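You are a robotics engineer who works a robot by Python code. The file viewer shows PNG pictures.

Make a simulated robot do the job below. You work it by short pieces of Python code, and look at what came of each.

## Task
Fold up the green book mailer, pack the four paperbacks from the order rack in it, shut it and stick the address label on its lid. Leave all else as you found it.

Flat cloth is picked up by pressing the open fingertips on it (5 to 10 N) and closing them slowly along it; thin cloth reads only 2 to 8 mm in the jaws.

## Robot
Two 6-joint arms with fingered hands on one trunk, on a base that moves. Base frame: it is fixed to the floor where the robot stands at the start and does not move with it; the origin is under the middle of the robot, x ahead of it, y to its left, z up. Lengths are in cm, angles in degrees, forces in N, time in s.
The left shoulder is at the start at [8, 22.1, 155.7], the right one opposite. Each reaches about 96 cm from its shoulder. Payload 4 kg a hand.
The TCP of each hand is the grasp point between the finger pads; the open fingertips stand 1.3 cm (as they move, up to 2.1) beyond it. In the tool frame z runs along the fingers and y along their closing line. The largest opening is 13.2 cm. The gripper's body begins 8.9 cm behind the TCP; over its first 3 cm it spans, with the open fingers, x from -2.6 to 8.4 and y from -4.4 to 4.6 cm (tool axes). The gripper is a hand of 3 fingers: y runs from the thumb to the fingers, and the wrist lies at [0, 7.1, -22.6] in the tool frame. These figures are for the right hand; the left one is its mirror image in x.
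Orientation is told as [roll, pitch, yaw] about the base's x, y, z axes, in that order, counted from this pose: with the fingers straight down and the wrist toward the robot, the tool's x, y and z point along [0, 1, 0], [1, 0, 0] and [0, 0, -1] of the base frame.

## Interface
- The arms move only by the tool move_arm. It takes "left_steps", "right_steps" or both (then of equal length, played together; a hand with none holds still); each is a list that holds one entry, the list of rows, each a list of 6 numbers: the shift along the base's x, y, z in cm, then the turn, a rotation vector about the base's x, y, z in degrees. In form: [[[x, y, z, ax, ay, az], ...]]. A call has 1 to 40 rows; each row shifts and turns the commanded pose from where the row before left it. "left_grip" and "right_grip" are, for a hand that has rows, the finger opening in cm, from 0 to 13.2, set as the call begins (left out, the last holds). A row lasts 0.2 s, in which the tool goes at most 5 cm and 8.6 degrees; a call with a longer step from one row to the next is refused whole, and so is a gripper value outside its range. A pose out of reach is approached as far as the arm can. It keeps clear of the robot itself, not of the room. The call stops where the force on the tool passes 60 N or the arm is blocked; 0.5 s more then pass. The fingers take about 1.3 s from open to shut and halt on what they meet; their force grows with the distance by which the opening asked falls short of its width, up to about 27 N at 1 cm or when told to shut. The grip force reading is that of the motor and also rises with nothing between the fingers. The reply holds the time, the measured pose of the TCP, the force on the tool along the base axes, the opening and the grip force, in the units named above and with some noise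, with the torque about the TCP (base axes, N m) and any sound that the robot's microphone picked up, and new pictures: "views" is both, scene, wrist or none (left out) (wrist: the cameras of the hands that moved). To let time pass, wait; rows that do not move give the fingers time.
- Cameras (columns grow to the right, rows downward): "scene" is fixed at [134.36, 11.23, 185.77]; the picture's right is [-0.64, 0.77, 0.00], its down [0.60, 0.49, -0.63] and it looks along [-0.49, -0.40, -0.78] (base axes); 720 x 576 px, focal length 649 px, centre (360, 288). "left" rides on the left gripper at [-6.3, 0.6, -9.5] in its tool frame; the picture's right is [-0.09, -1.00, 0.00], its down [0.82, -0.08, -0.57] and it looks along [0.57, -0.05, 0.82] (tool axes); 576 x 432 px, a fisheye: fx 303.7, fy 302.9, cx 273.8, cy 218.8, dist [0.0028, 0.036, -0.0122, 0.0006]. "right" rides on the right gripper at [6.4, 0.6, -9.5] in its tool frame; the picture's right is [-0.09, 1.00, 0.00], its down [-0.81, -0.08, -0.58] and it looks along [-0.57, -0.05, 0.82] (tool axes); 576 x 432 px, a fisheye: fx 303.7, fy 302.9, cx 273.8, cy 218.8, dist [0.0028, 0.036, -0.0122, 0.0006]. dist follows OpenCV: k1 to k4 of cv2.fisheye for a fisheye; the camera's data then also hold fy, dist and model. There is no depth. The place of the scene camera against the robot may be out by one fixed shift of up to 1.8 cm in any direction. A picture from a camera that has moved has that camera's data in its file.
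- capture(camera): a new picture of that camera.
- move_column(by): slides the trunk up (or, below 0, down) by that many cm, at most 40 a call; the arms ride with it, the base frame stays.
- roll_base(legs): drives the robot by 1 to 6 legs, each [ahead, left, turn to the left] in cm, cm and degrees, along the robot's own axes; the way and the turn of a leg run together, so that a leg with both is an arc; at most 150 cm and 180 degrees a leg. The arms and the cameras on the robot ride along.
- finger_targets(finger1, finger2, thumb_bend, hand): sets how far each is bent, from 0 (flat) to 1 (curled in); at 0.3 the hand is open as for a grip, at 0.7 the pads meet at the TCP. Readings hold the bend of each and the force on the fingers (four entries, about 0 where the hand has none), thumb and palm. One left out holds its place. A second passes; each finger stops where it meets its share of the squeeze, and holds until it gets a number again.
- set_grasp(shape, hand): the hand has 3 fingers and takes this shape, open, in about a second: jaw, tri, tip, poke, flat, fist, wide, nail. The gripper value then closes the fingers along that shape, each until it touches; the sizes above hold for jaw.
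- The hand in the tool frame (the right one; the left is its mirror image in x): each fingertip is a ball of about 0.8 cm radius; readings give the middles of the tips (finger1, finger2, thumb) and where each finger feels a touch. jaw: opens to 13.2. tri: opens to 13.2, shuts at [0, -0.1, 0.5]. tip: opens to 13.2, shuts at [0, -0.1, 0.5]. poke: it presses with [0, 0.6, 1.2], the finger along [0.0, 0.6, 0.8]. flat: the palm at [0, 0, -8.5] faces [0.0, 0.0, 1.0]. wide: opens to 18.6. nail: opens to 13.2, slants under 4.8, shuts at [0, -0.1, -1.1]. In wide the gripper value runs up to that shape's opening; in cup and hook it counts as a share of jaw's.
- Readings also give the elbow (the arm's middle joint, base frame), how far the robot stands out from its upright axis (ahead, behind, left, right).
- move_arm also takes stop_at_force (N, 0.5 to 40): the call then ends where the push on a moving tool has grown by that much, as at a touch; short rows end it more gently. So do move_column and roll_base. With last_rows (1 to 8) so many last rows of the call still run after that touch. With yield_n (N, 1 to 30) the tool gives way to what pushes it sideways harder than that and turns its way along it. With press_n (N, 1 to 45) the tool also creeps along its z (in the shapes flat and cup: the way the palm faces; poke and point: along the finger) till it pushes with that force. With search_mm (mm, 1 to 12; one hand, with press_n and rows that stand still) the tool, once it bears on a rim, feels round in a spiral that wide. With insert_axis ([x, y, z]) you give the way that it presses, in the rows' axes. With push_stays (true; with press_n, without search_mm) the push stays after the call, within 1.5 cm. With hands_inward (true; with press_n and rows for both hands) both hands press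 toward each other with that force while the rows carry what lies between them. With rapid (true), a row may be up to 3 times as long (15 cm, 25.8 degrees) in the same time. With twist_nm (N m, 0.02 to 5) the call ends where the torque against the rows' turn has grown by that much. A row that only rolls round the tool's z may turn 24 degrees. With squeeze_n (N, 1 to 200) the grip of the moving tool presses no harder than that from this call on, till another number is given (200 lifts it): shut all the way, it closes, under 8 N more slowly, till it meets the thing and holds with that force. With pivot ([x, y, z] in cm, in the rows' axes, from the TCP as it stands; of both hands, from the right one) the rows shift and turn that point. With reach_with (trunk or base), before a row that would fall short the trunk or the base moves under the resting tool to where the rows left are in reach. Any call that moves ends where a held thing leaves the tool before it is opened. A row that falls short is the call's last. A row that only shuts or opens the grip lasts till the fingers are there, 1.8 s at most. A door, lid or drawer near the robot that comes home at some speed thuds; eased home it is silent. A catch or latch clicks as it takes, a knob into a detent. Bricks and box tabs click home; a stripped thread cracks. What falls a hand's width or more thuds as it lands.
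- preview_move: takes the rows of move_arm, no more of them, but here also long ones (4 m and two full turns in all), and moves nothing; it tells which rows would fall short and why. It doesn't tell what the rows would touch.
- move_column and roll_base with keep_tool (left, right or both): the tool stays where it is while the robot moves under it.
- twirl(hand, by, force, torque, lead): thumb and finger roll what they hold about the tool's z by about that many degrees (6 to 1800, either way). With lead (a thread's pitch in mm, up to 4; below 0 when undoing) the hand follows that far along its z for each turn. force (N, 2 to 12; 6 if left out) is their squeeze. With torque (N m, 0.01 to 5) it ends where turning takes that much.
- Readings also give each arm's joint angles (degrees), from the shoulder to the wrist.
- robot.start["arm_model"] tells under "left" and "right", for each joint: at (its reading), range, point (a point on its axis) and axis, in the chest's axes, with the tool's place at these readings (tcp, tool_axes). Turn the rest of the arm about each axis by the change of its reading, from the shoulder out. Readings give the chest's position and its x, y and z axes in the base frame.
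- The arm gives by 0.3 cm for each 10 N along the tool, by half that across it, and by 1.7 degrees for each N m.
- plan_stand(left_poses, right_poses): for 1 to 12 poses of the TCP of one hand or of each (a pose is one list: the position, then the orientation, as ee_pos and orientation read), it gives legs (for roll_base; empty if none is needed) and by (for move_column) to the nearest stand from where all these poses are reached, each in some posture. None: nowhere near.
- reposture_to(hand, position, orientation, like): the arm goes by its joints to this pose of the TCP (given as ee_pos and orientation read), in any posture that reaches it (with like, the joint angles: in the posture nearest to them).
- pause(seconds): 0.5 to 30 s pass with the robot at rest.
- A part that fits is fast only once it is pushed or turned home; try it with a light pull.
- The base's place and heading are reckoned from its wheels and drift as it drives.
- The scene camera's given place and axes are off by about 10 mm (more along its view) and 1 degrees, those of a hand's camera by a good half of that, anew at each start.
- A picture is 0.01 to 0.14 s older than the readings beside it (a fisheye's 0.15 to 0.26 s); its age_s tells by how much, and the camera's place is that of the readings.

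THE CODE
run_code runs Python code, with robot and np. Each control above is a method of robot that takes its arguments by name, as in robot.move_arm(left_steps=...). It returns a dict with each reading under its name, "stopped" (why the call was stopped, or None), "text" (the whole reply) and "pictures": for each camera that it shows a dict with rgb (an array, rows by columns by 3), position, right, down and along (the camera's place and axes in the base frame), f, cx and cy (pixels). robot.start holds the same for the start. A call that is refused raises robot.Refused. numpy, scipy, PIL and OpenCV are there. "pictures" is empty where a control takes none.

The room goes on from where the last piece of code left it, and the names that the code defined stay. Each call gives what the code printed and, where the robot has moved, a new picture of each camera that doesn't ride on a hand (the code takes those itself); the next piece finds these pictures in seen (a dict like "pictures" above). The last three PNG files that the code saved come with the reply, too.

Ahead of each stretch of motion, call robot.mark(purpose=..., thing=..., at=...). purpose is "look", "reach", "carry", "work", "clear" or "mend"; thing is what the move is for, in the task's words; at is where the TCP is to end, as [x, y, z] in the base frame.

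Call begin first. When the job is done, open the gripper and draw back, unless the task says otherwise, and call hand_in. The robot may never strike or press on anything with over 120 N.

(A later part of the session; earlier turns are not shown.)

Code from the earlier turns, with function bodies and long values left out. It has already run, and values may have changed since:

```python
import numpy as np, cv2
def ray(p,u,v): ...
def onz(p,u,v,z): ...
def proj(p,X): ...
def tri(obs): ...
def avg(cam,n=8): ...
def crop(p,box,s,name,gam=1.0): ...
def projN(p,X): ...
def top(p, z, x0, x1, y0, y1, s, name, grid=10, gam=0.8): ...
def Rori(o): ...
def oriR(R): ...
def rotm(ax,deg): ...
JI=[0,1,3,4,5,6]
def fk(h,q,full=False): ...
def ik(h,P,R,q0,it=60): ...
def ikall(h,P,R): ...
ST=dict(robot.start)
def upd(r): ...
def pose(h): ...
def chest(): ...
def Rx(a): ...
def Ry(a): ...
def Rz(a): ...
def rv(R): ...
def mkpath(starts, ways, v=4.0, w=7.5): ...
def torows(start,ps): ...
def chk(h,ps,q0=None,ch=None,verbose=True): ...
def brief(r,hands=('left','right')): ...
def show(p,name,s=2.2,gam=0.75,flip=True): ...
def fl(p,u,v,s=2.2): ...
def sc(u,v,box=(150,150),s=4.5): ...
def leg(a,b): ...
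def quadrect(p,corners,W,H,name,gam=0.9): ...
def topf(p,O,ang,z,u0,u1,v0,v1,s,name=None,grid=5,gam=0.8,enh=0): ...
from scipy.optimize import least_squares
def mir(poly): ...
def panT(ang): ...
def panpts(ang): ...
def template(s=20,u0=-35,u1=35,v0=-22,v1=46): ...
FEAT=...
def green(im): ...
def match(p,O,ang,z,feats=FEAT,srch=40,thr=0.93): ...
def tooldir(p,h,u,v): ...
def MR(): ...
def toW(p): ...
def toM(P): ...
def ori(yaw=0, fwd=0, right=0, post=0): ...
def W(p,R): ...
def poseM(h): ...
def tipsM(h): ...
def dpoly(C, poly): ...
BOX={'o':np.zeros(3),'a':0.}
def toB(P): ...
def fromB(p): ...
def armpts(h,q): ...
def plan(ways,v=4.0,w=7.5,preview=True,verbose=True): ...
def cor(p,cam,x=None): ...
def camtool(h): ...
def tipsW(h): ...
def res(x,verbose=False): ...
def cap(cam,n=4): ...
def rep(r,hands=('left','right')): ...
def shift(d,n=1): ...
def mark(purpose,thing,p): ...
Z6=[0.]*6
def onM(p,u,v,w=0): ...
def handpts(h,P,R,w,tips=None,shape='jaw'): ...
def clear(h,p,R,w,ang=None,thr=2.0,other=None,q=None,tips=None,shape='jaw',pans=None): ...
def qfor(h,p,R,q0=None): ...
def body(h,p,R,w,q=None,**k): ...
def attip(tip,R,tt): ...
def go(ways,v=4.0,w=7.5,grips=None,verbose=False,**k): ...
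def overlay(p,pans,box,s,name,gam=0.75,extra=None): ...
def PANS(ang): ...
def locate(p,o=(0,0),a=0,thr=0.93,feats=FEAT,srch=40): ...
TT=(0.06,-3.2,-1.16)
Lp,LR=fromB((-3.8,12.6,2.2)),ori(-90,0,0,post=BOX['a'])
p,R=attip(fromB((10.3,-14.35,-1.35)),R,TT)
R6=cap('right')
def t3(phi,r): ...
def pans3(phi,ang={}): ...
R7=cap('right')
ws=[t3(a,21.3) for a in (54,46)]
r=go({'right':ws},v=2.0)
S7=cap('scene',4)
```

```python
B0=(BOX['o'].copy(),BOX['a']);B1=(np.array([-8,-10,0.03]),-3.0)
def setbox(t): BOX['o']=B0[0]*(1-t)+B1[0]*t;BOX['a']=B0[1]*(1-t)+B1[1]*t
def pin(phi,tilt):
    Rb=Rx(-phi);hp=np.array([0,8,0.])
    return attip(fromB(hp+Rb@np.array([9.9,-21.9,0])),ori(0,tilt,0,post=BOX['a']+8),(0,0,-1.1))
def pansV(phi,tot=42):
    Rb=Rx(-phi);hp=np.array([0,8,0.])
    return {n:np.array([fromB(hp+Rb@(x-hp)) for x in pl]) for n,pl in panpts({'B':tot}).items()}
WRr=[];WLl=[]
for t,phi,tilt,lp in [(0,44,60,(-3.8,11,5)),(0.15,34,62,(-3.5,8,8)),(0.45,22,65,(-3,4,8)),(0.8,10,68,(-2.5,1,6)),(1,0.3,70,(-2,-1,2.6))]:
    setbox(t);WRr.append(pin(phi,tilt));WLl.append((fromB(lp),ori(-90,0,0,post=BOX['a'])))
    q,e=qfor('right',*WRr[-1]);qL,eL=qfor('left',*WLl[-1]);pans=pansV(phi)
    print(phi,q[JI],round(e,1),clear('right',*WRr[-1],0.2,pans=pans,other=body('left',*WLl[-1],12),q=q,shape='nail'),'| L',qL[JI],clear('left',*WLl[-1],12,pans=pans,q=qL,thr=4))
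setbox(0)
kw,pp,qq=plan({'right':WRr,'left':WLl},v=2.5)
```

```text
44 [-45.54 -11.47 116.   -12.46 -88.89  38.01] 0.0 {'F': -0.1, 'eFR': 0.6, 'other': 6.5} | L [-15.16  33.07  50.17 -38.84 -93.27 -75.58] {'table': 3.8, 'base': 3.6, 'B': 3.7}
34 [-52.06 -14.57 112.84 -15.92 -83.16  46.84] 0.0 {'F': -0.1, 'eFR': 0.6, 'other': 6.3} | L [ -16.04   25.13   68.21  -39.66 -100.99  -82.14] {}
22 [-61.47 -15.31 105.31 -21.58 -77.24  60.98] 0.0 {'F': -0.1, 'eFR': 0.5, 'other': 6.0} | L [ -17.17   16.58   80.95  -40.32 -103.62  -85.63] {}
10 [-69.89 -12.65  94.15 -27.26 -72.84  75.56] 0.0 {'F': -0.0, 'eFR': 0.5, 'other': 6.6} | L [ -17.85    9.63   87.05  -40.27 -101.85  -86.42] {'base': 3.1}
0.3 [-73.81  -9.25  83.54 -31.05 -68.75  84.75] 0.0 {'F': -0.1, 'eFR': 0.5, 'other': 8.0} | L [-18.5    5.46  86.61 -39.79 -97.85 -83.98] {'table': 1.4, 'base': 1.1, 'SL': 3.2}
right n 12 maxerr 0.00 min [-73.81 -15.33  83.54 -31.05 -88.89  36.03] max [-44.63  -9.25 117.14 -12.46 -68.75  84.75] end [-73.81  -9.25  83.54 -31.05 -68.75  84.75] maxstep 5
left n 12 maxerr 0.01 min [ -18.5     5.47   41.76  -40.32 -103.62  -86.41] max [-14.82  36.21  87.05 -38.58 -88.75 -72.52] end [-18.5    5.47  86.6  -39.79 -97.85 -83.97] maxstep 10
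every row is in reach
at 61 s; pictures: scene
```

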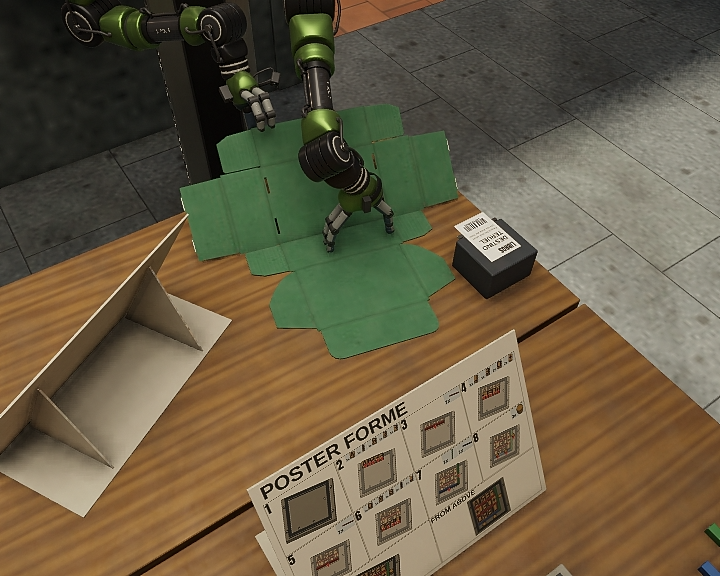

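```python
mark('work','front wall of the mailer (pinch it)',WRr[0][0])
r=go({'right':[WRr[0],WRr[0]]},v=1.0,grips={'right':0.0})
if ST['right_width']>0.6:
    r=upd(robot.move_arm(right_steps=[[Z6]],right_grip=0.0));rep(r)
R7=cap('right');overlay(R7,pansV(44),(0,0,576,432),2.3,'r.png')
```

```text
t 62.8 stopped: None
  left M [-10.13   5.65   1.51] F [-2.77 -0.22 10.  ] w 11.97 gf 0.2 ff [7.8, 0.1, 0.1, 0.1, 2.1, 0.0] tips [[-3.21, 4.93, 1.06], [-3.48, 7.31, 1.08], [-17.0, 5.18, 1.1]]
  right M [  4.77 -12.69  14.63] F [ 0.96 -0.67 -0.7 ] w 2.36 gf 0.1 ff [0.0, 0.0, 0.0, 0.0, 0.3, 0.0] tips [[3.74, -13.38, 16.07], [5.99, -12.9, 16.05], [5.28, -15.21, 12.5]]
  > left_touch: [[-1.34, 7.27, 1.29], -, [0.01, -6.88, 1.19]]
  > right_touch: [-, -, [-0.09, -2.26, -0.97]]
t 63.7 stopped: None
  left M [-10.12   5.66   1.5 ] F [-0.91 -0.27 10.4 ] w 11.95 gf 0.1 ff [7.3, 0.1, 0.0, 0.1, 2.3, 0.1] tips [[-3.21, 4.93, 1.05], [-3.47, 7.32, 1.08], [-16.99, 5.18, 1.09]]
  right M [  4.75 -12.73  14.62] F [ 1.01 -1.98  1.2 ] w 0.85 gf 26.9 ff [7.6, 5.1, 0.0, 0.0, 13.2, 0.0] tips [[3.85, -14.19, 15.3], [6.25, -13.88, 15.17], [5.25, -14.99, 14.09]]
  > left_touch: [[-1.39, 7.31, 1.2], -, [-0.05, -6.94, 1.24]]
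  > right_touch: [[1.14, -0.55, -1.59], [-1.15, -0.78, -1.73], [-0.16, -0.99, -1.62]]
at 64 s; pictures: scene, r.png
```

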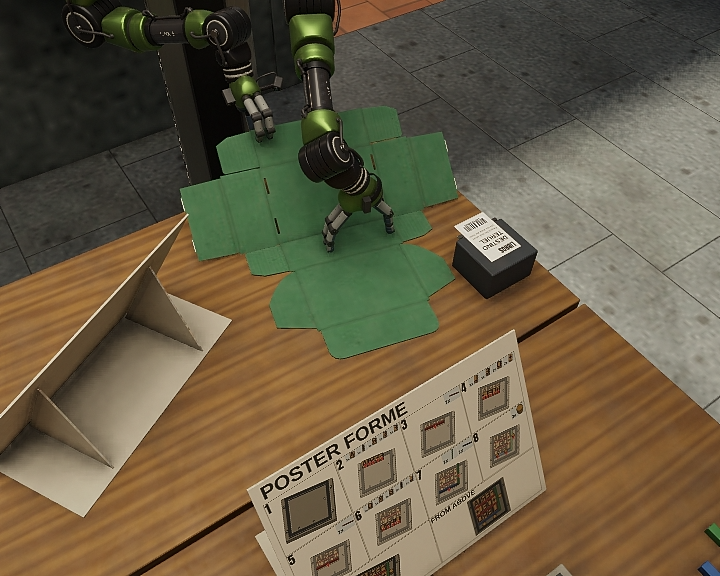

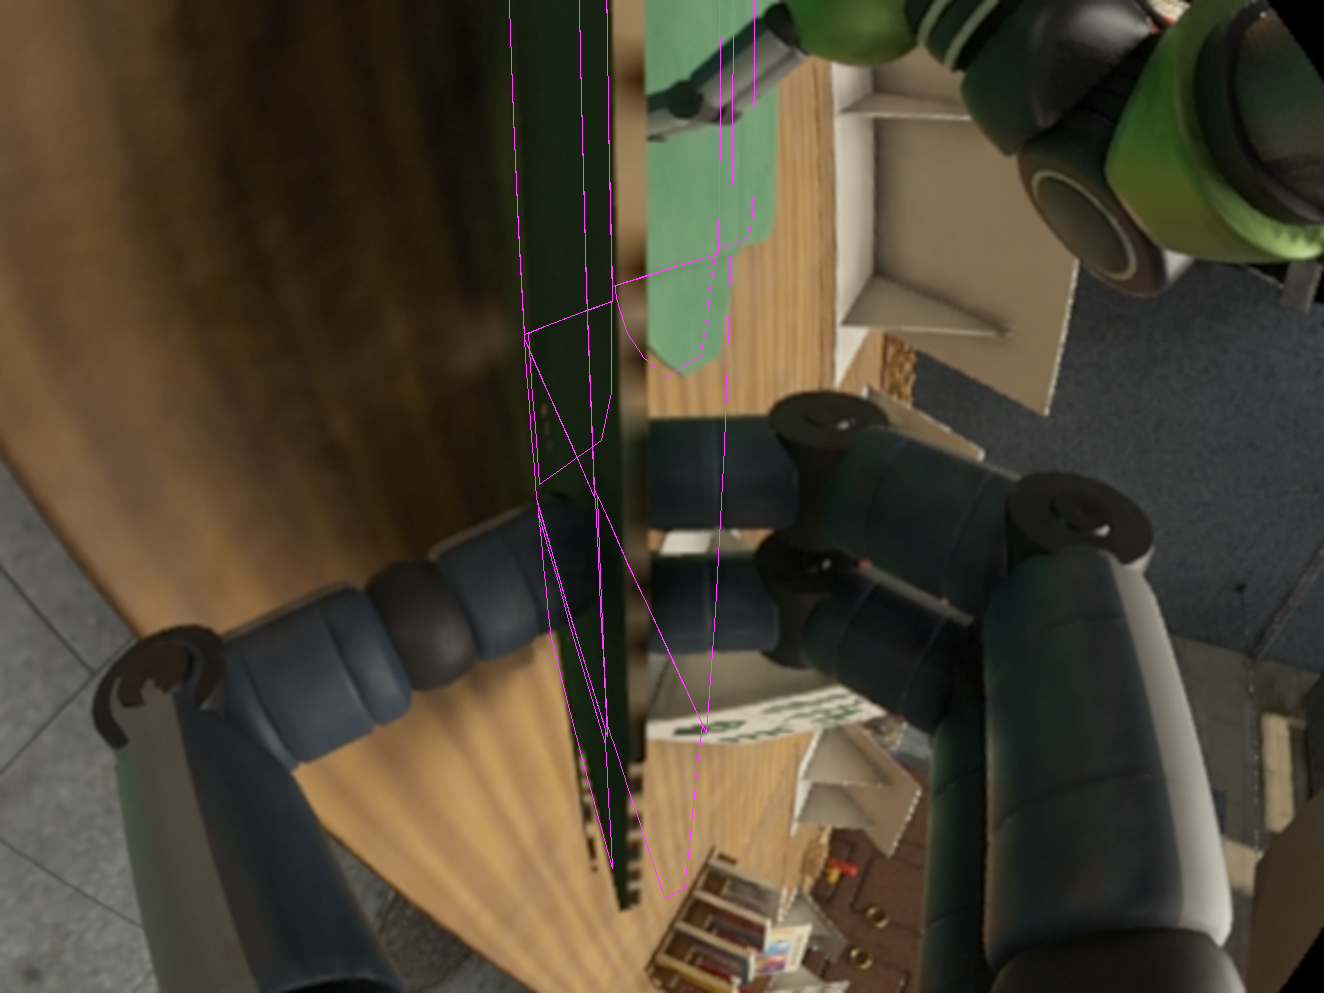

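```python
PT=np.array([-0.05,-0.85,-1.62]);P,R=poseM('right');pb=toB(P+R@PT);print(pb,np.hypot(pb[1]-8,pb[2]),np.degrees(np.arctan2(pb[2],8-pb[1])))
rr=np.hypot(pb[1]-8,pb[2]);uu=pb[0]
def pin(phi,tilt):
    Rb=Rx(-phi);hp=np.array([0,8,0.])
    return attip(fromB(hp+Rb@np.array([uu,-rr,0])),ori(0,tilt,0,post=BOX['a']+8),PT)
WRr=[];WLl=[]
for t,phi,tilt,lp in [(0,41,60,(-3.8,11.5,5)),(0.15,33,62,(-3.5,8,8)),(0.45,22,65,(-3,4,8)),(0.8,10,68,(-2.5,1,6)),(1,0.3,70,(-2,-1.5,2.6))]:
    setbox(t);WRr.append(pin(phi,tilt));WLl.append((fromB(lp),ori(-90,0,0,post=BOX['a'])))
mark('work','green book mailer (lay its floor down, back wall rises)',WRr[-1][0])
r=go({'right':WRr,'left':WLl},v=2.2)
S8=cap('scene',6)
FB=[f for f in FEAT if f[1]<8]
try: print(locate(S8,BOX['o'][:2],BOX['a'],feats=FB,thr=0.9))
except Exception as ex: print(ex)
overlay(S8,PANS({'B':42}),(160,40,480,370),4.0,'c1.png')
L8=cap('left');overlay(L8,PANS({'B':42}),(0,0,576,432),2.3,'l.png')
```

```text
[10.01 -8.5  14.67] 22.076286624909702 41.64607250118429
t 67.1 stopped: None
  left M [ -9.91 -11.62   2.19] F [ 1.64 -0.08  0.9 ] w 12.02 gf 0.0 ff [0.1, 0.0, 0.0, 0.0, 0.0, 0.1] tips [[-3.11, -13.09, 1.5], [-3.13, -10.72, 1.61], [-16.86, -11.27, 1.94]]
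  right M [  1.11 -22.77   0.72] F [2.58 1.55 8.7 ] w 0.32 gf 27.2 ff [15.6, 17.2, 0.0, 0.1, 23.7, 0.0] tips [[0.04, -23.98, 0.97], [2.44, -23.9, 1.0], [1.25, -24.6, -0.68]]
  > right_touch: [[1.31, -0.65, -0.49], [-1.01, -0.74, -0.64], [0.03, -1.37, -1.53]]
(array([-7.31, -9.38]), np.float64(-4.973570744208979), 11, np.float64(0.1953286349295314))
at 67 s; pictures: scene, c1.png, l.png
```

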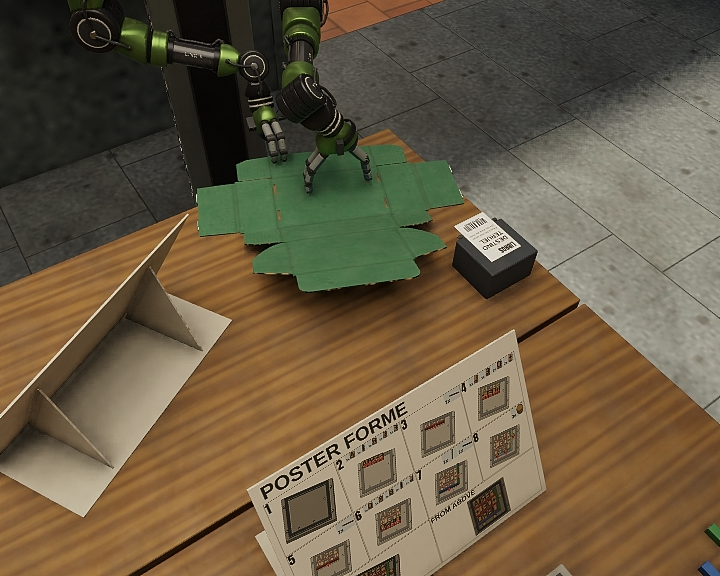

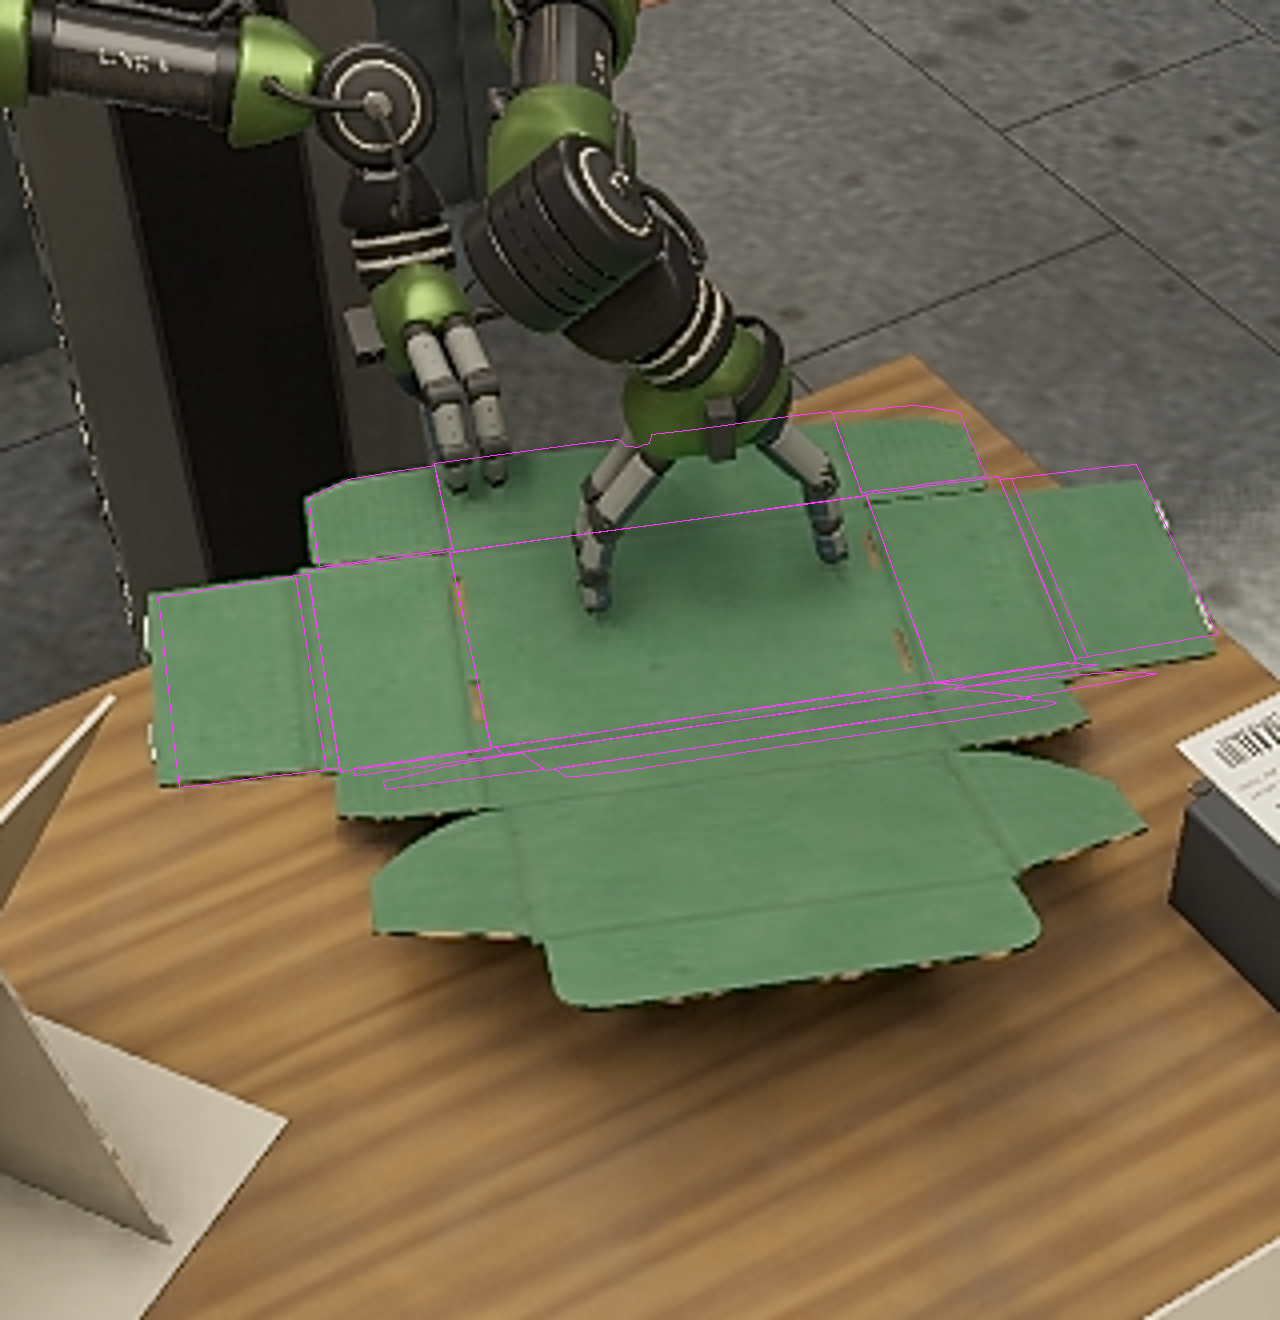

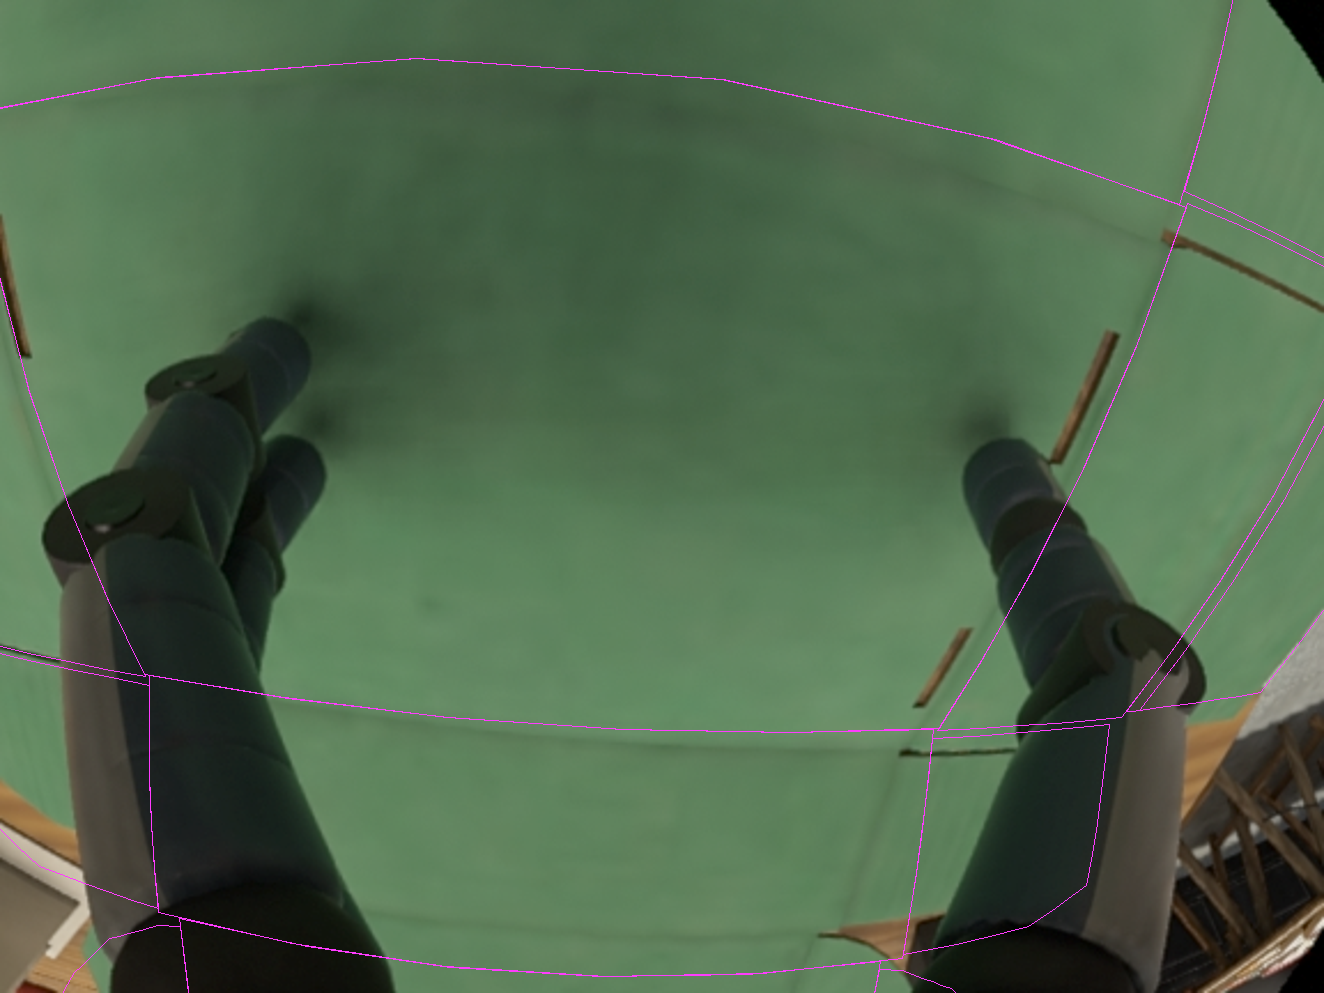

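```python
ANG={}
def fit(obs,free,pose_free=True,prior=None,store=True):
    x0=np.r_[BOX['o'][0],BOX['o'][1],BOX['a'],[ANG.get(k,0.) for k in free]]
    def f(x):
        ang=dict(ANG);ang.update(zip(free,x[3:]));T=panT(ang);o=[]
        for p,n,uv,px in obs:
            X=np.array([x[0],x[1],BOX['o'][2]])+Rz(x[2])@(T[n][0]@np.array([uv[0],uv[1],0])+T[n][1])
            XW=toW(X);d=np.linalg.norm(XW-p['position'])
            o+=list((proj(p,XW)-np.array(px))/(0.5+0.1*p['f']/d))
        k=0.05 if pose_free else 100
        o+=list((x[:3]-x0[:3])*k)+list((x[3:]-x0[3:])*0.01)
        return np.array(o)
    s=least_squares(f,x0,loss='soft_l1');sd=np.sqrt(np.diag(np.linalg.inv(s.jac.T@s.jac)))
    print('box',s.x[:3],{k:(round(float(v),1),round(float(e),1)) for k,v,e in zip(free,s.x[3:],sd[3:])},'res',np.abs(s.fun[:2*len(obs)]).reshape(-1,2).max(1).round(1))
    if store: BOX['o'][:2]=s.x[:2];BOX['a']=float(s.x[2]);ANG.update(zip(free,map(float,s.x[3:])))
def px(a,b,box=(160,40),s=4.0): return (box[0]+a/s-0.5,box[1]+b/s-0.5)
def hp_(a,b,s=2.3): return (a/s-0.5,b/s-0.5)
ANG['B']=20
fit([(S8,'wR',(18.4,28.6),px(373,933)),(S8,'wL',(-18.4,28.6),px(1146,827)),(S8,'eBR',(19.7,14.4),px(338,817)),(S8,'eBL',(-19.7,14.4),px(1088,720)),
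     (S8,'IR',(28.8,-7.55),px(149,594)),(S8,'IR',(28.8,7.55),px(161,785)),(S8,'IL',(-28.8,7.55),px(1216,651)),(S8,'IL',(-28.8,-7.55),px(1142,479)),
     (L8,'base',(-11.8,-5.93),hp_(1111,333)),(L8,'base',(-11.8,-2.62),hp_(1058,462)),(L8,'base',(-11.8,5.93),hp_(918,706)),(L8,'base',(11.8,-2.62),hp_(26,356))],['B','lid'])
mark('work','floor of the mailer (hold it down)',fromB((-2,-1.5,1.3)))
r=upd(robot.move_arm(left_steps=[[Z6]*6],press_n=24,insert_axis=[0,0,-1],push_stays=True));rep(r)
```

```text
box [-7.43 -9.5  -4.9 ] {'B': (23.5, 1.5), 'lid': (0.1, 2.6)} res [1.  0.4 0.8 0.2 1.2 0.7 1.  0.8 0.5 0.7 0.2 1.1]
t 68.7 stopped: None
  left M [-10.05 -11.63   1.36] F [-5.5  -3.83 23.7 ] w 11.92 gf 0.1 ff [4.9, 12.8, 0.0, 0.1, 5.9, 0.1] tips [[-3.18, -13.18, 0.97], [-3.25, -10.76, 0.95], [-16.99, -11.24, 0.94]]
  right M [  1.1  -22.79   0.71] F [1.53 5.33 7.7 ] w 0.32 gf 27.3 ff [14.3, 16.1, 0.0, 0.0, 22.7, 0.0] tips [[0.03, -24.0, 0.97], [2.43, -23.92, 0.99], [1.24, -24.62, -0.68]]
  > left_touch: [[-1.26, 7.42, 1.18], [1.06, 7.27, 1.16], [-0.13, -7.25, 1.08]]
  > right_touch: [[1.29, -0.77, -0.53], [-0.95, -0.7, -0.63], [-0.02, -1.37, -1.44]]
at 69 s; pictures: scene
```

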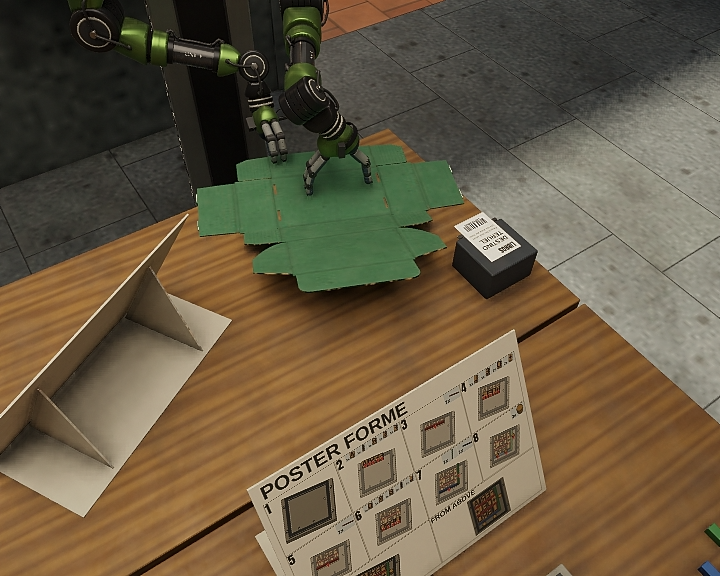

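```python
def onpanel(n,uv,off,ang):
    T=panT(ang)[n];return fromB(T[0]@np.array([uv[0],uv[1],off])+T[1])
def fw(th,r=6.3,u=10.3):
    tilt=np.interp(th,[0,45,115],[68,60,45]);post=BOX['a']+np.interp(th,[0,60,115],[10,22,30])
    return attip(onpanel('F',(u,-8-r),-0.92,{'F':th}),ori(0,tilt,0,post=post),TT)
LB=body('left',*poseM('left'),12,q=ST['left_joint angles'])
for th in (0,20,45,70,90,105,116):
    p,R=fw(th);q,e=qfor('right',p,R)
    print(th,q[JI],round(e,1),clear('right',p,R,4.6,{**ANG,'F':th},other=LB,q=q,shape='nail'),'| L',clear('left',*poseM('left'),12,{**ANG,'F':th},thr=3))
```

```text
0 [-70.18 -10.74  89.33 -27.77 -71.04  78.38] 0.0 {'F': -0.0, 'eFR': 1.0, 'other': 5.9} | L {'table': 0.2, 'base': -0.0, 'SL': 2.2}
20 [-67.19 -12.84  96.66 -22.57 -73.84  68.41] 0.0 {'F': -0.0, 'eFR': 1.0, 'other': 4.7} | L {'table': 0.2, 'base': -0.0, 'SL': 2.2}
45 [-61.24 -13.71 103.47 -16.03 -77.93  54.75] 0.0 {'F': -0.0, 'eFR': 1.0, 'other': 3.8} | L {'table': 0.2, 'base': -0.0, 'SL': 2.2}
70 [-53.53 -11.94 106.87  -9.39 -83.9   40.94] 0.0 {'F': -0.0, 'eFR': 1.1, 'other': 3.2} | L {'table': 0.2, 'base': -0.0, 'F': 3.0, 'SL': 2.2}
90 [-47.63  -8.95 106.62  -5.29 -88.95  31.72] 0.0 {'F': -0.0, 'eFR': 1.1, 'other': 2.6} | L {'table': 0.2, 'base': -0.0, 'F': 2.3, 'SL': 2.2}
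105 [-43.68  -6.15 104.8   -2.95 -92.32  25.62] 0.0 {'F': 0.0, 'eFR': 1.1, 'other': 2.1} | L {'table': 0.2, 'base': -0.0, 'F': 1.3, 'SL': 2.2}
116 [-41.23  -4.03 102.73  -1.71 -94.17  21.81] 0.0 {'F': 0.0, 'eFR': 1.1, 'other': 1.7} | L {'table': 0.2, 'base': -0.0, 'F': -0.2, 'SL': 2.2}
at 69 s; pictures: none, as the robot has not moved
```

```python
def go(ways,v=4.0,w=7.5,grips=None,verbose=False,still=0,quiet=False,**k):
    kw,pp,qq=plan(ways,v,w,preview=False,verbose=verbose)
    for h in ways:
        e=chk(h,pp[h],verbose=False)[1].max()
        if e>0.3: raise Exception(f'{h} out of reach in model {e:.2f} '+str(qq[h][:,JI]))
    t=robot.preview_move(**kw)['text']
    if 'every row is in reach' not in t: raise Exception(t)
    for key in kw: kw[key][0]+=[Z6]*still
    for h,g in (grips or {}).items(): kw[h+'_grip']=g
    r=upd(robot.move_arm(**kw,**k))
    if not quiet: rep(r,tuple(ways) if len(ways)==2 else ('left','right'))
    return r
mark('work','front wall of the mailer (fold up)',fw(108)[0])
r=go({'right':[fw(6),fw(15),fw(30),fw(45),fw(60)]},v=1.2,grips={'right':4.6},still=3)
r=go({'right':[fw(75),fw(90),fw(100),fw(109)]},v=1.2,still=3)
ANG['F']=109
S8=cap('scene',4);overlay(S8,PANS(ANG),(160,40,480,370),4.0,'c1.png')
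R8=cap('right');overlay(R8,PANS(ANG),(0,0,576,432),2.3,'r.png')
```

```text
t 71.5 stopped: None
  left M [ -9.92 -11.53   1.17] F [-3.22 -1.15 24.3 ] w 11.81 gf 0.0 ff [11.8, 5.5, 0.0, 0.0, 6.7, 0.0] tips [[-3.04, -13.03, 0.77], [-3.02, -10.6, 0.71], [-16.82, -11.17, 0.73]]
  right M [  1.26 -19.88   6.67] F [ 1.19 -1.36 -6.3 ] w 5.45 gf 0.1 ff [0.1, 0.1, 0.1, 0.0, 5.9, 0.0] tips [[-0.15, -19.44, 9.81], [2.17, -18.78, 9.82], [1.97, -22.09, 3.37]]
  > left_touch: [[-1.25, 7.39, 1.24], [0.96, 7.38, 1.26], [-0.11, -7.25, 1.1]]
  > right_touch: [-, -, [-0.19, -3.39, -0.01]]
t 74.3 stopped: None
  left M [ -9.92 -11.53   1.21] F [-2.07 -0.71 23.5 ] w 11.95 gf 0.0 ff [9.5, 7.8, 0.0, 0.1, 6.5, 0.0] tips [[-3.14, -12.99, 0.77], [-3.09, -10.63, 0.85], [-16.86, -11.2, 0.68]]
  right M [  0.89 -14.53   8.02] F [ 0.11 -5.05  0.5 ] w 5.46 gf 0.1 ff [0.0, 0.0, 0.0, 0.0, 5.0, 0.0] tips [[-0.78, -13.78, 10.97], [1.43, -12.83, 10.98], [2.1, -17.13, 5.17]]
  > left_touch: [[-1.28, 7.37, 1.15], [0.99, 7.25, 1.28], [-0.03, -7.24, 1.07]]
  > right_touch: [-, -, [-0.57, -4.26, 0.94]]
at 77 s; pictures: scene, c1.png, r.png
```

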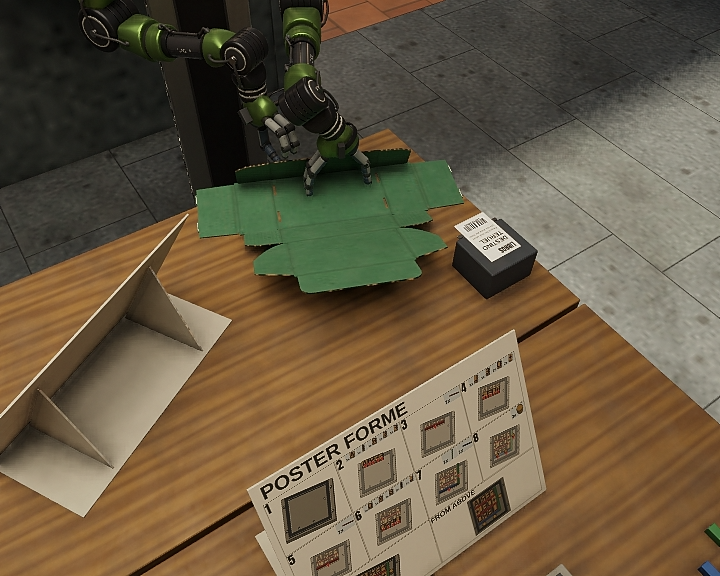

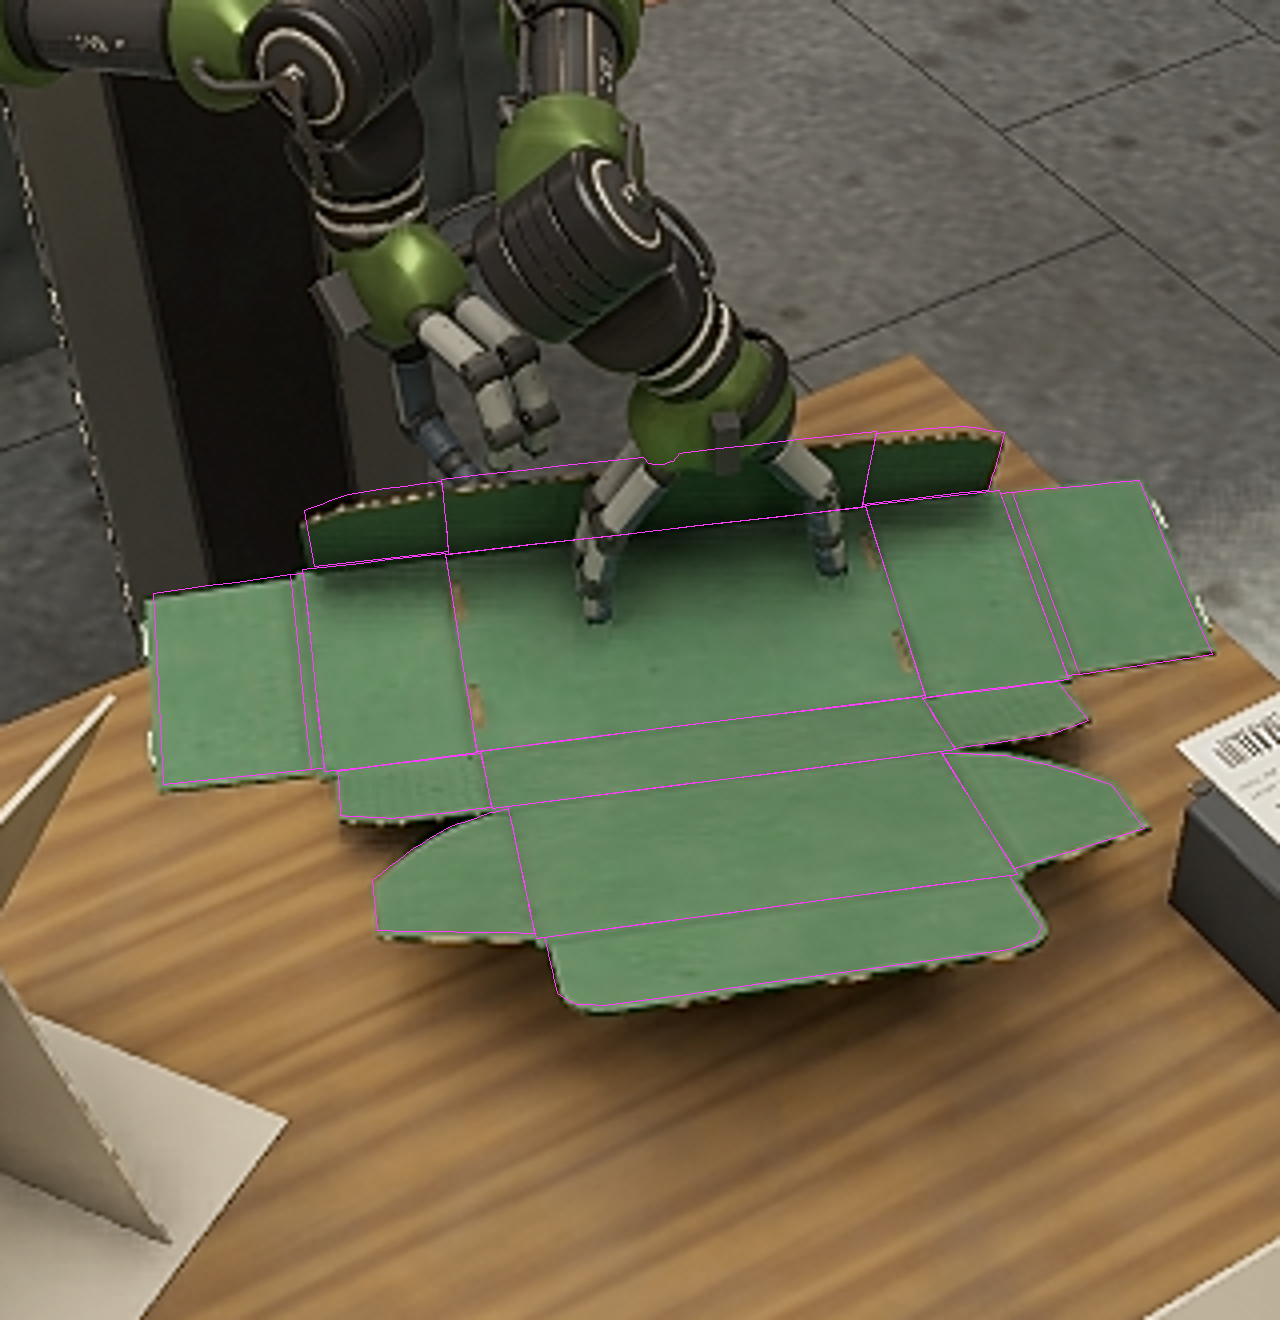

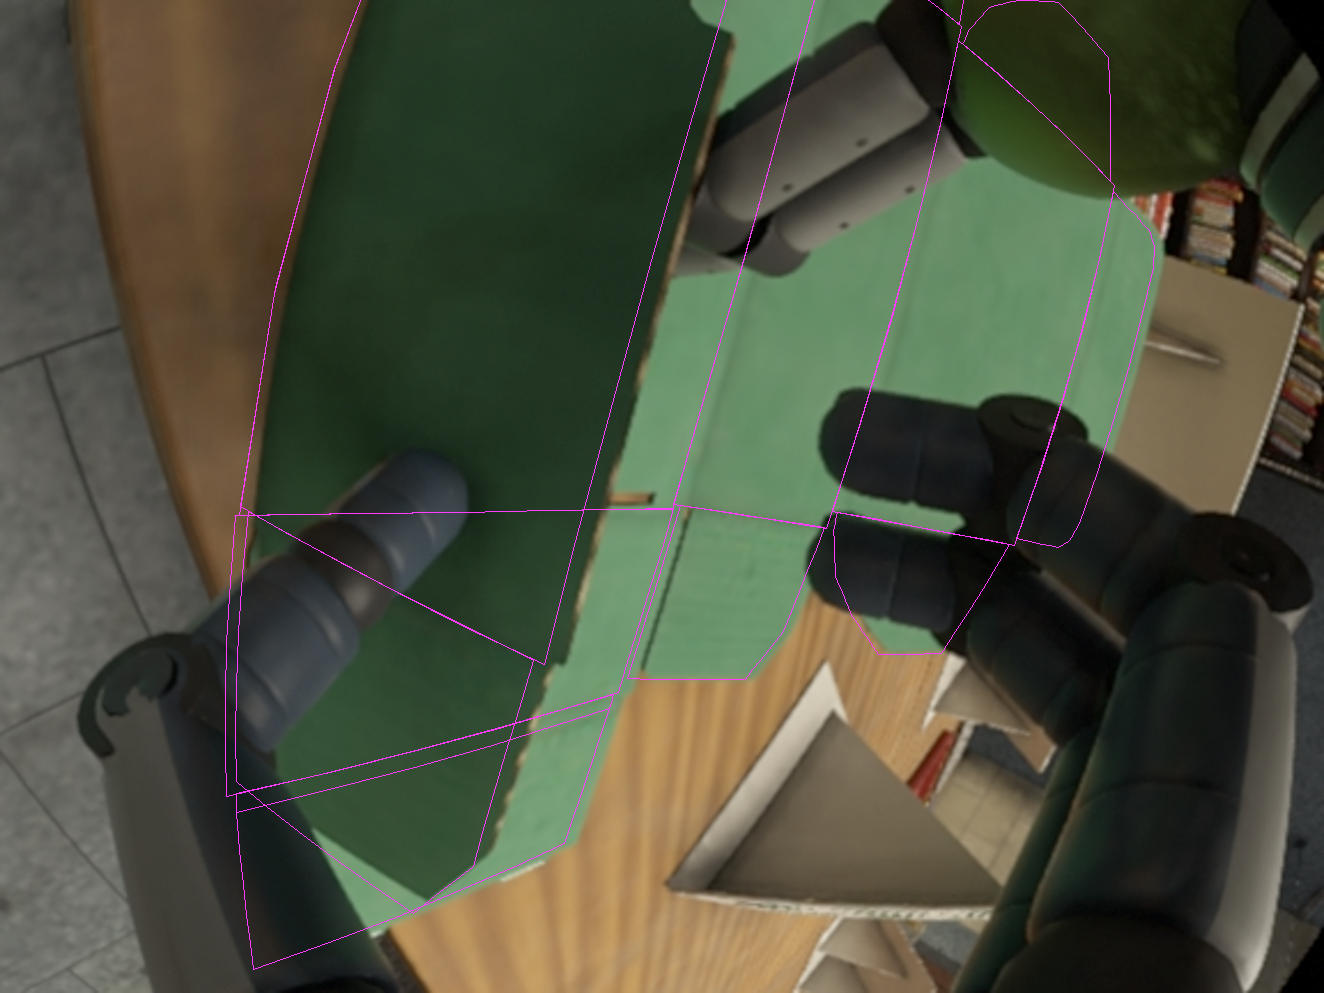

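```python
print(ST['right_fingertips'])
mark('clear','front wall of the mailer',fw(62)[0])
r=go({'right':[fw(95),fw(80),fw(62)]},v=1.8,still=3)
S8=cap('scene',4);R8=cap('right')
ANG['F']=75
overlay(S8,PANS(ANG),(160,40,480,370),4.0,'c1.png');overlay(R8,PANS(ANG),(0,0,576,432),2.3,'r.png')
```

```text
[[1.23, 3.07, -1.05], [-1.18, 3.06, -1.1], [-0.04, -4.04, -0.09]]
t 80.0 stopped: None
  left M [ -9.89 -11.51   1.21] F [-1.65 -2.   24.9 ] w 11.99 gf 0.1 ff [10.0, 8.1, 0.1, 0.0, 6.6, 0.0] tips [[-3.12, -12.98, 0.77], [-3.07, -10.62, 0.84], [-16.83, -11.18, 0.69]]
  right M [  1.05 -19.16   7.01] F [1.1  0.52 0.  ] w 4.59 gf 0.0 ff [0.0, 0.1, 0.0, 0.0, 0.1, 0.0] tips [[-0.39, -18.76, 10.15], [1.93, -18.09, 10.18], [1.92, -21.88, 5.03]]
  > left_touch: [[-1.39, 7.37, 1.2], [0.96, 7.28, 1.26], [-0.03, -7.23, 1.1]]
at 80 s; pictures: scene, c1.png, r.png
```

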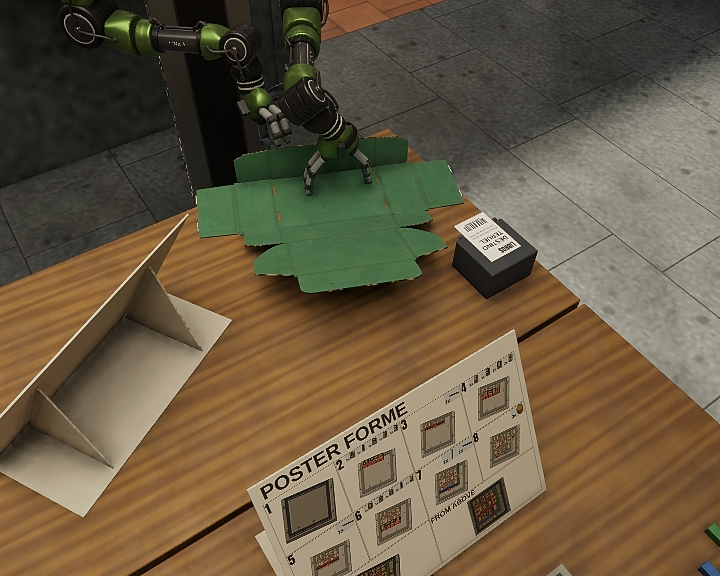

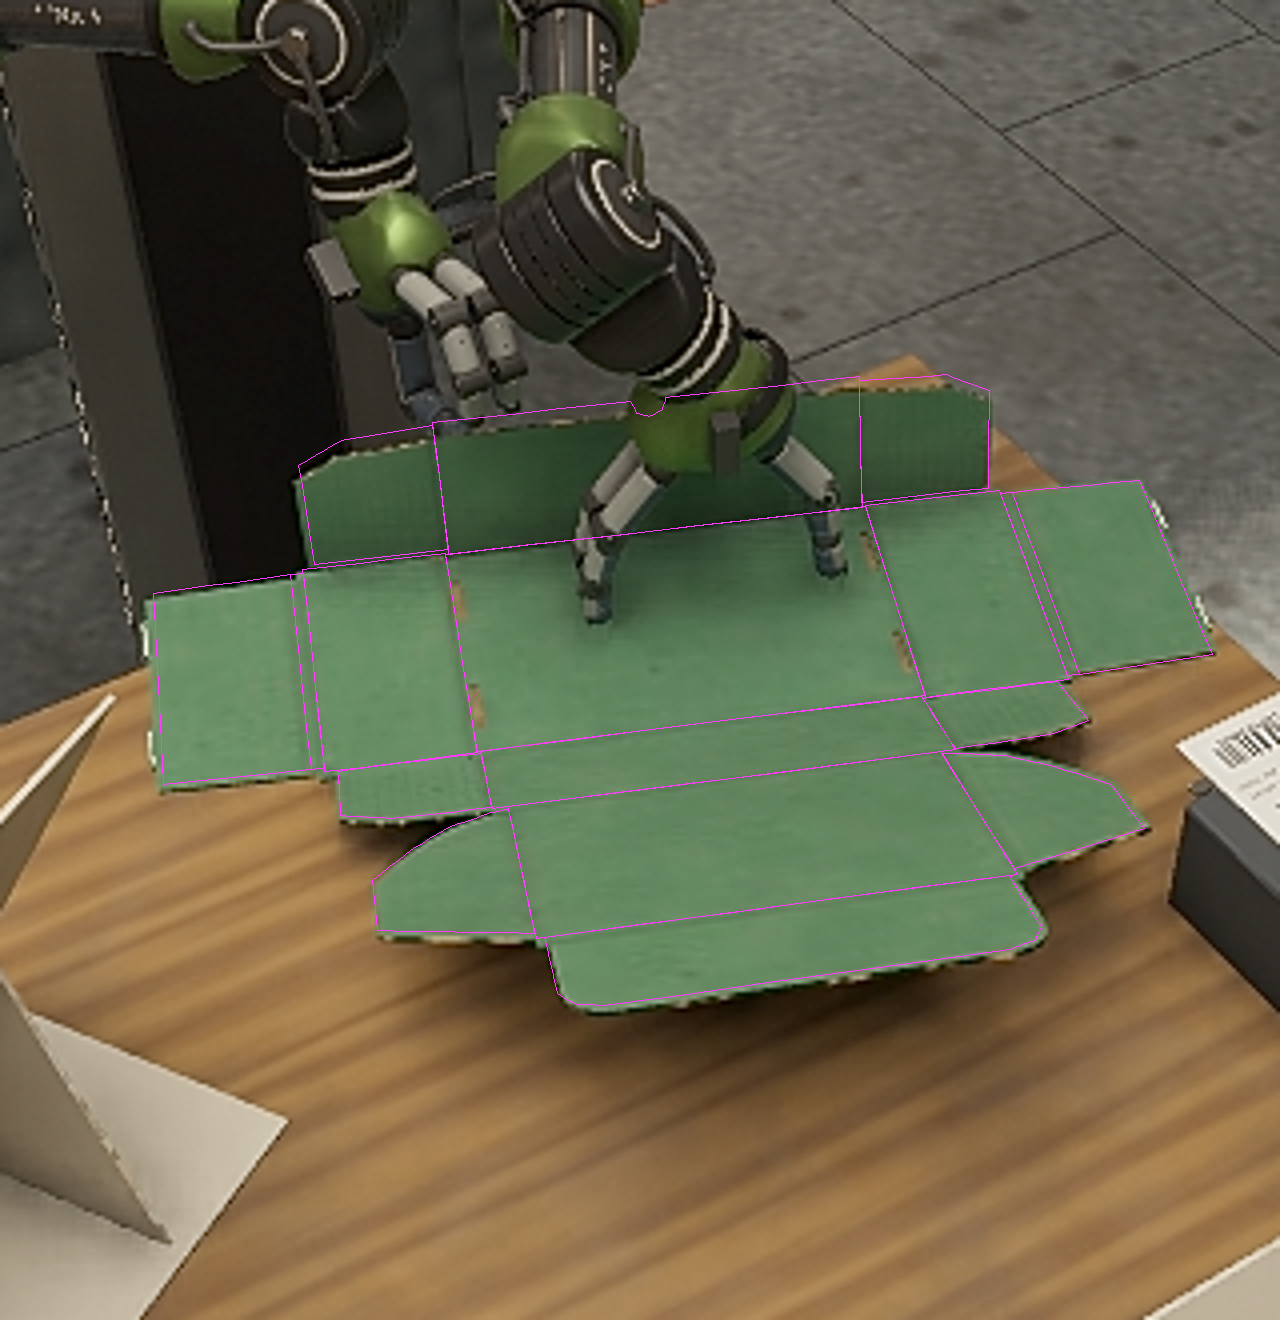

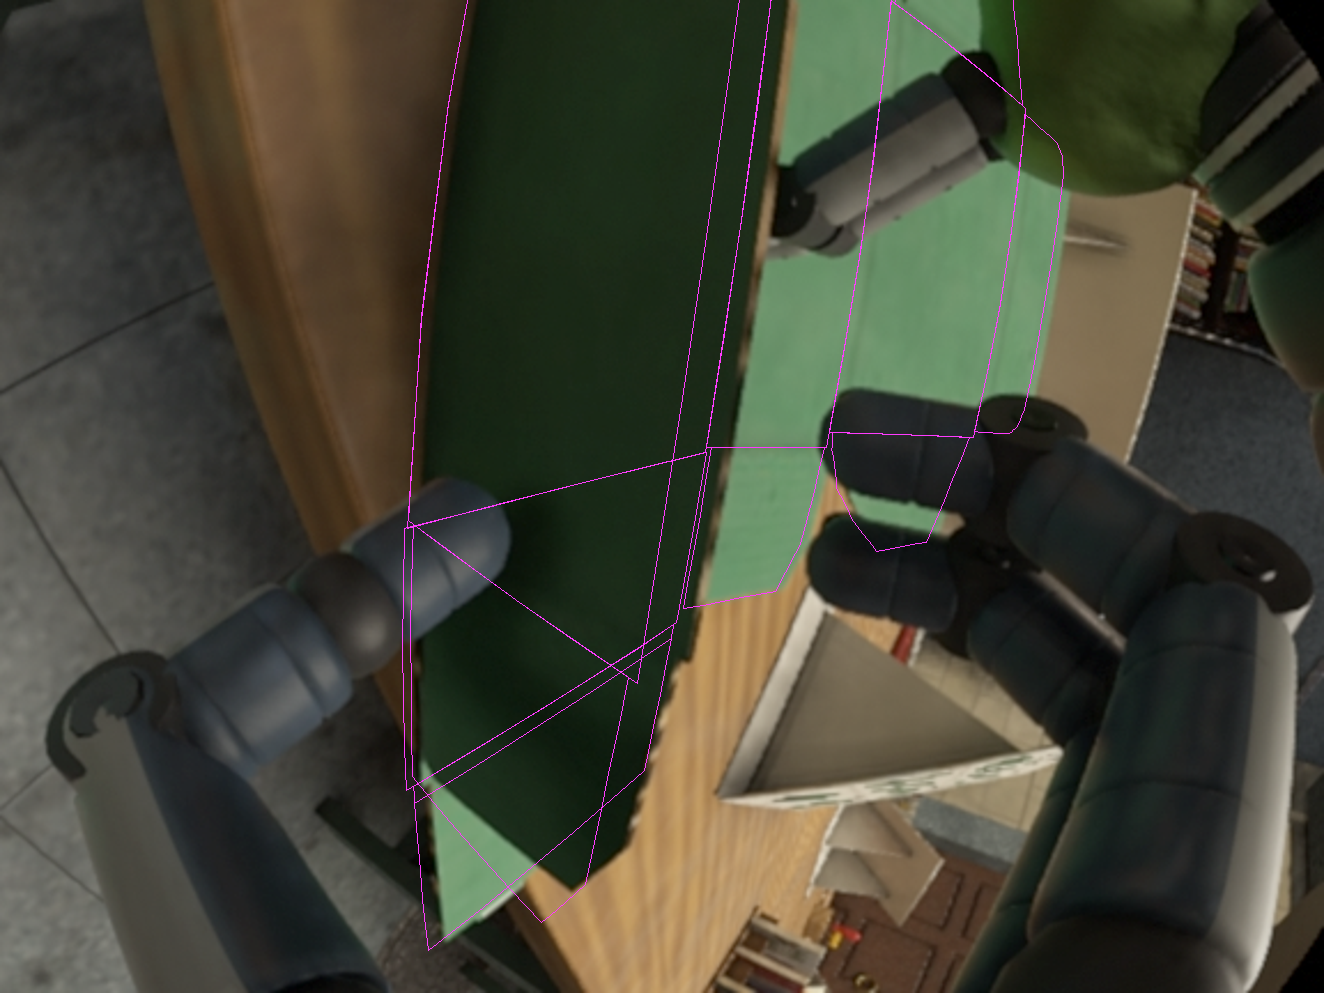

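```python
fit([(R8,'F',(12.1,-16.05),hp_(692,658)),(R8,'eFR',(19.7,-14.4),hp_(575,891)),(R8,'eFR',(17.2,-15.6),hp_(632,843)),(R8,'IR',(28.8,-7.55),hp_(444,944)),(R8,'eBR',(19.7,14.4),hp_(778,591)),
     (S8,'eFR',(19.7,-14.4),px(294,480)),(S8,'eFL',(-19.7,-14.4),px(991,399)),(S8,'wR',(18.4,28.6),px(376,936)),(S8,'wL',(-18.4,28.6),px(1149,829)),
     (S8,'IR',(28.8,-7.55),px(147,600)),(S8,'IR',(28.8,7.55),px(161,790)),(S8,'IL',(-28.8,7.55),px(1213,653)),(S8,'IL',(-28.8,-7.55),px(1142,481))],['F','B'])
for th in (110,113,116): print(th,clear('left',*poseM('left'),12,{**ANG,'F':th},thr=3))
```

```text
box [-7.31 -9.13 -4.53] {'F': (83.0, 1.3), 'B': (23.9, 0.5)} res [0.5 1.3 1.9 1.3 0.7 1.  0.3 0.8 0.4 1.1 0.6 1.  1.2]
110 {'table': 0.1, 'base': -0.2, 'F': 0.4, 'SL': 2.2}
113 {'table': 0.1, 'base': -0.2, 'F': 0.1, 'SL': 2.2}
116 {'table': 0.1, 'base': -0.2, 'F': -0.3, 'SL': 2.2}
at 80 s; pictures: none, as the robot has not moved
```

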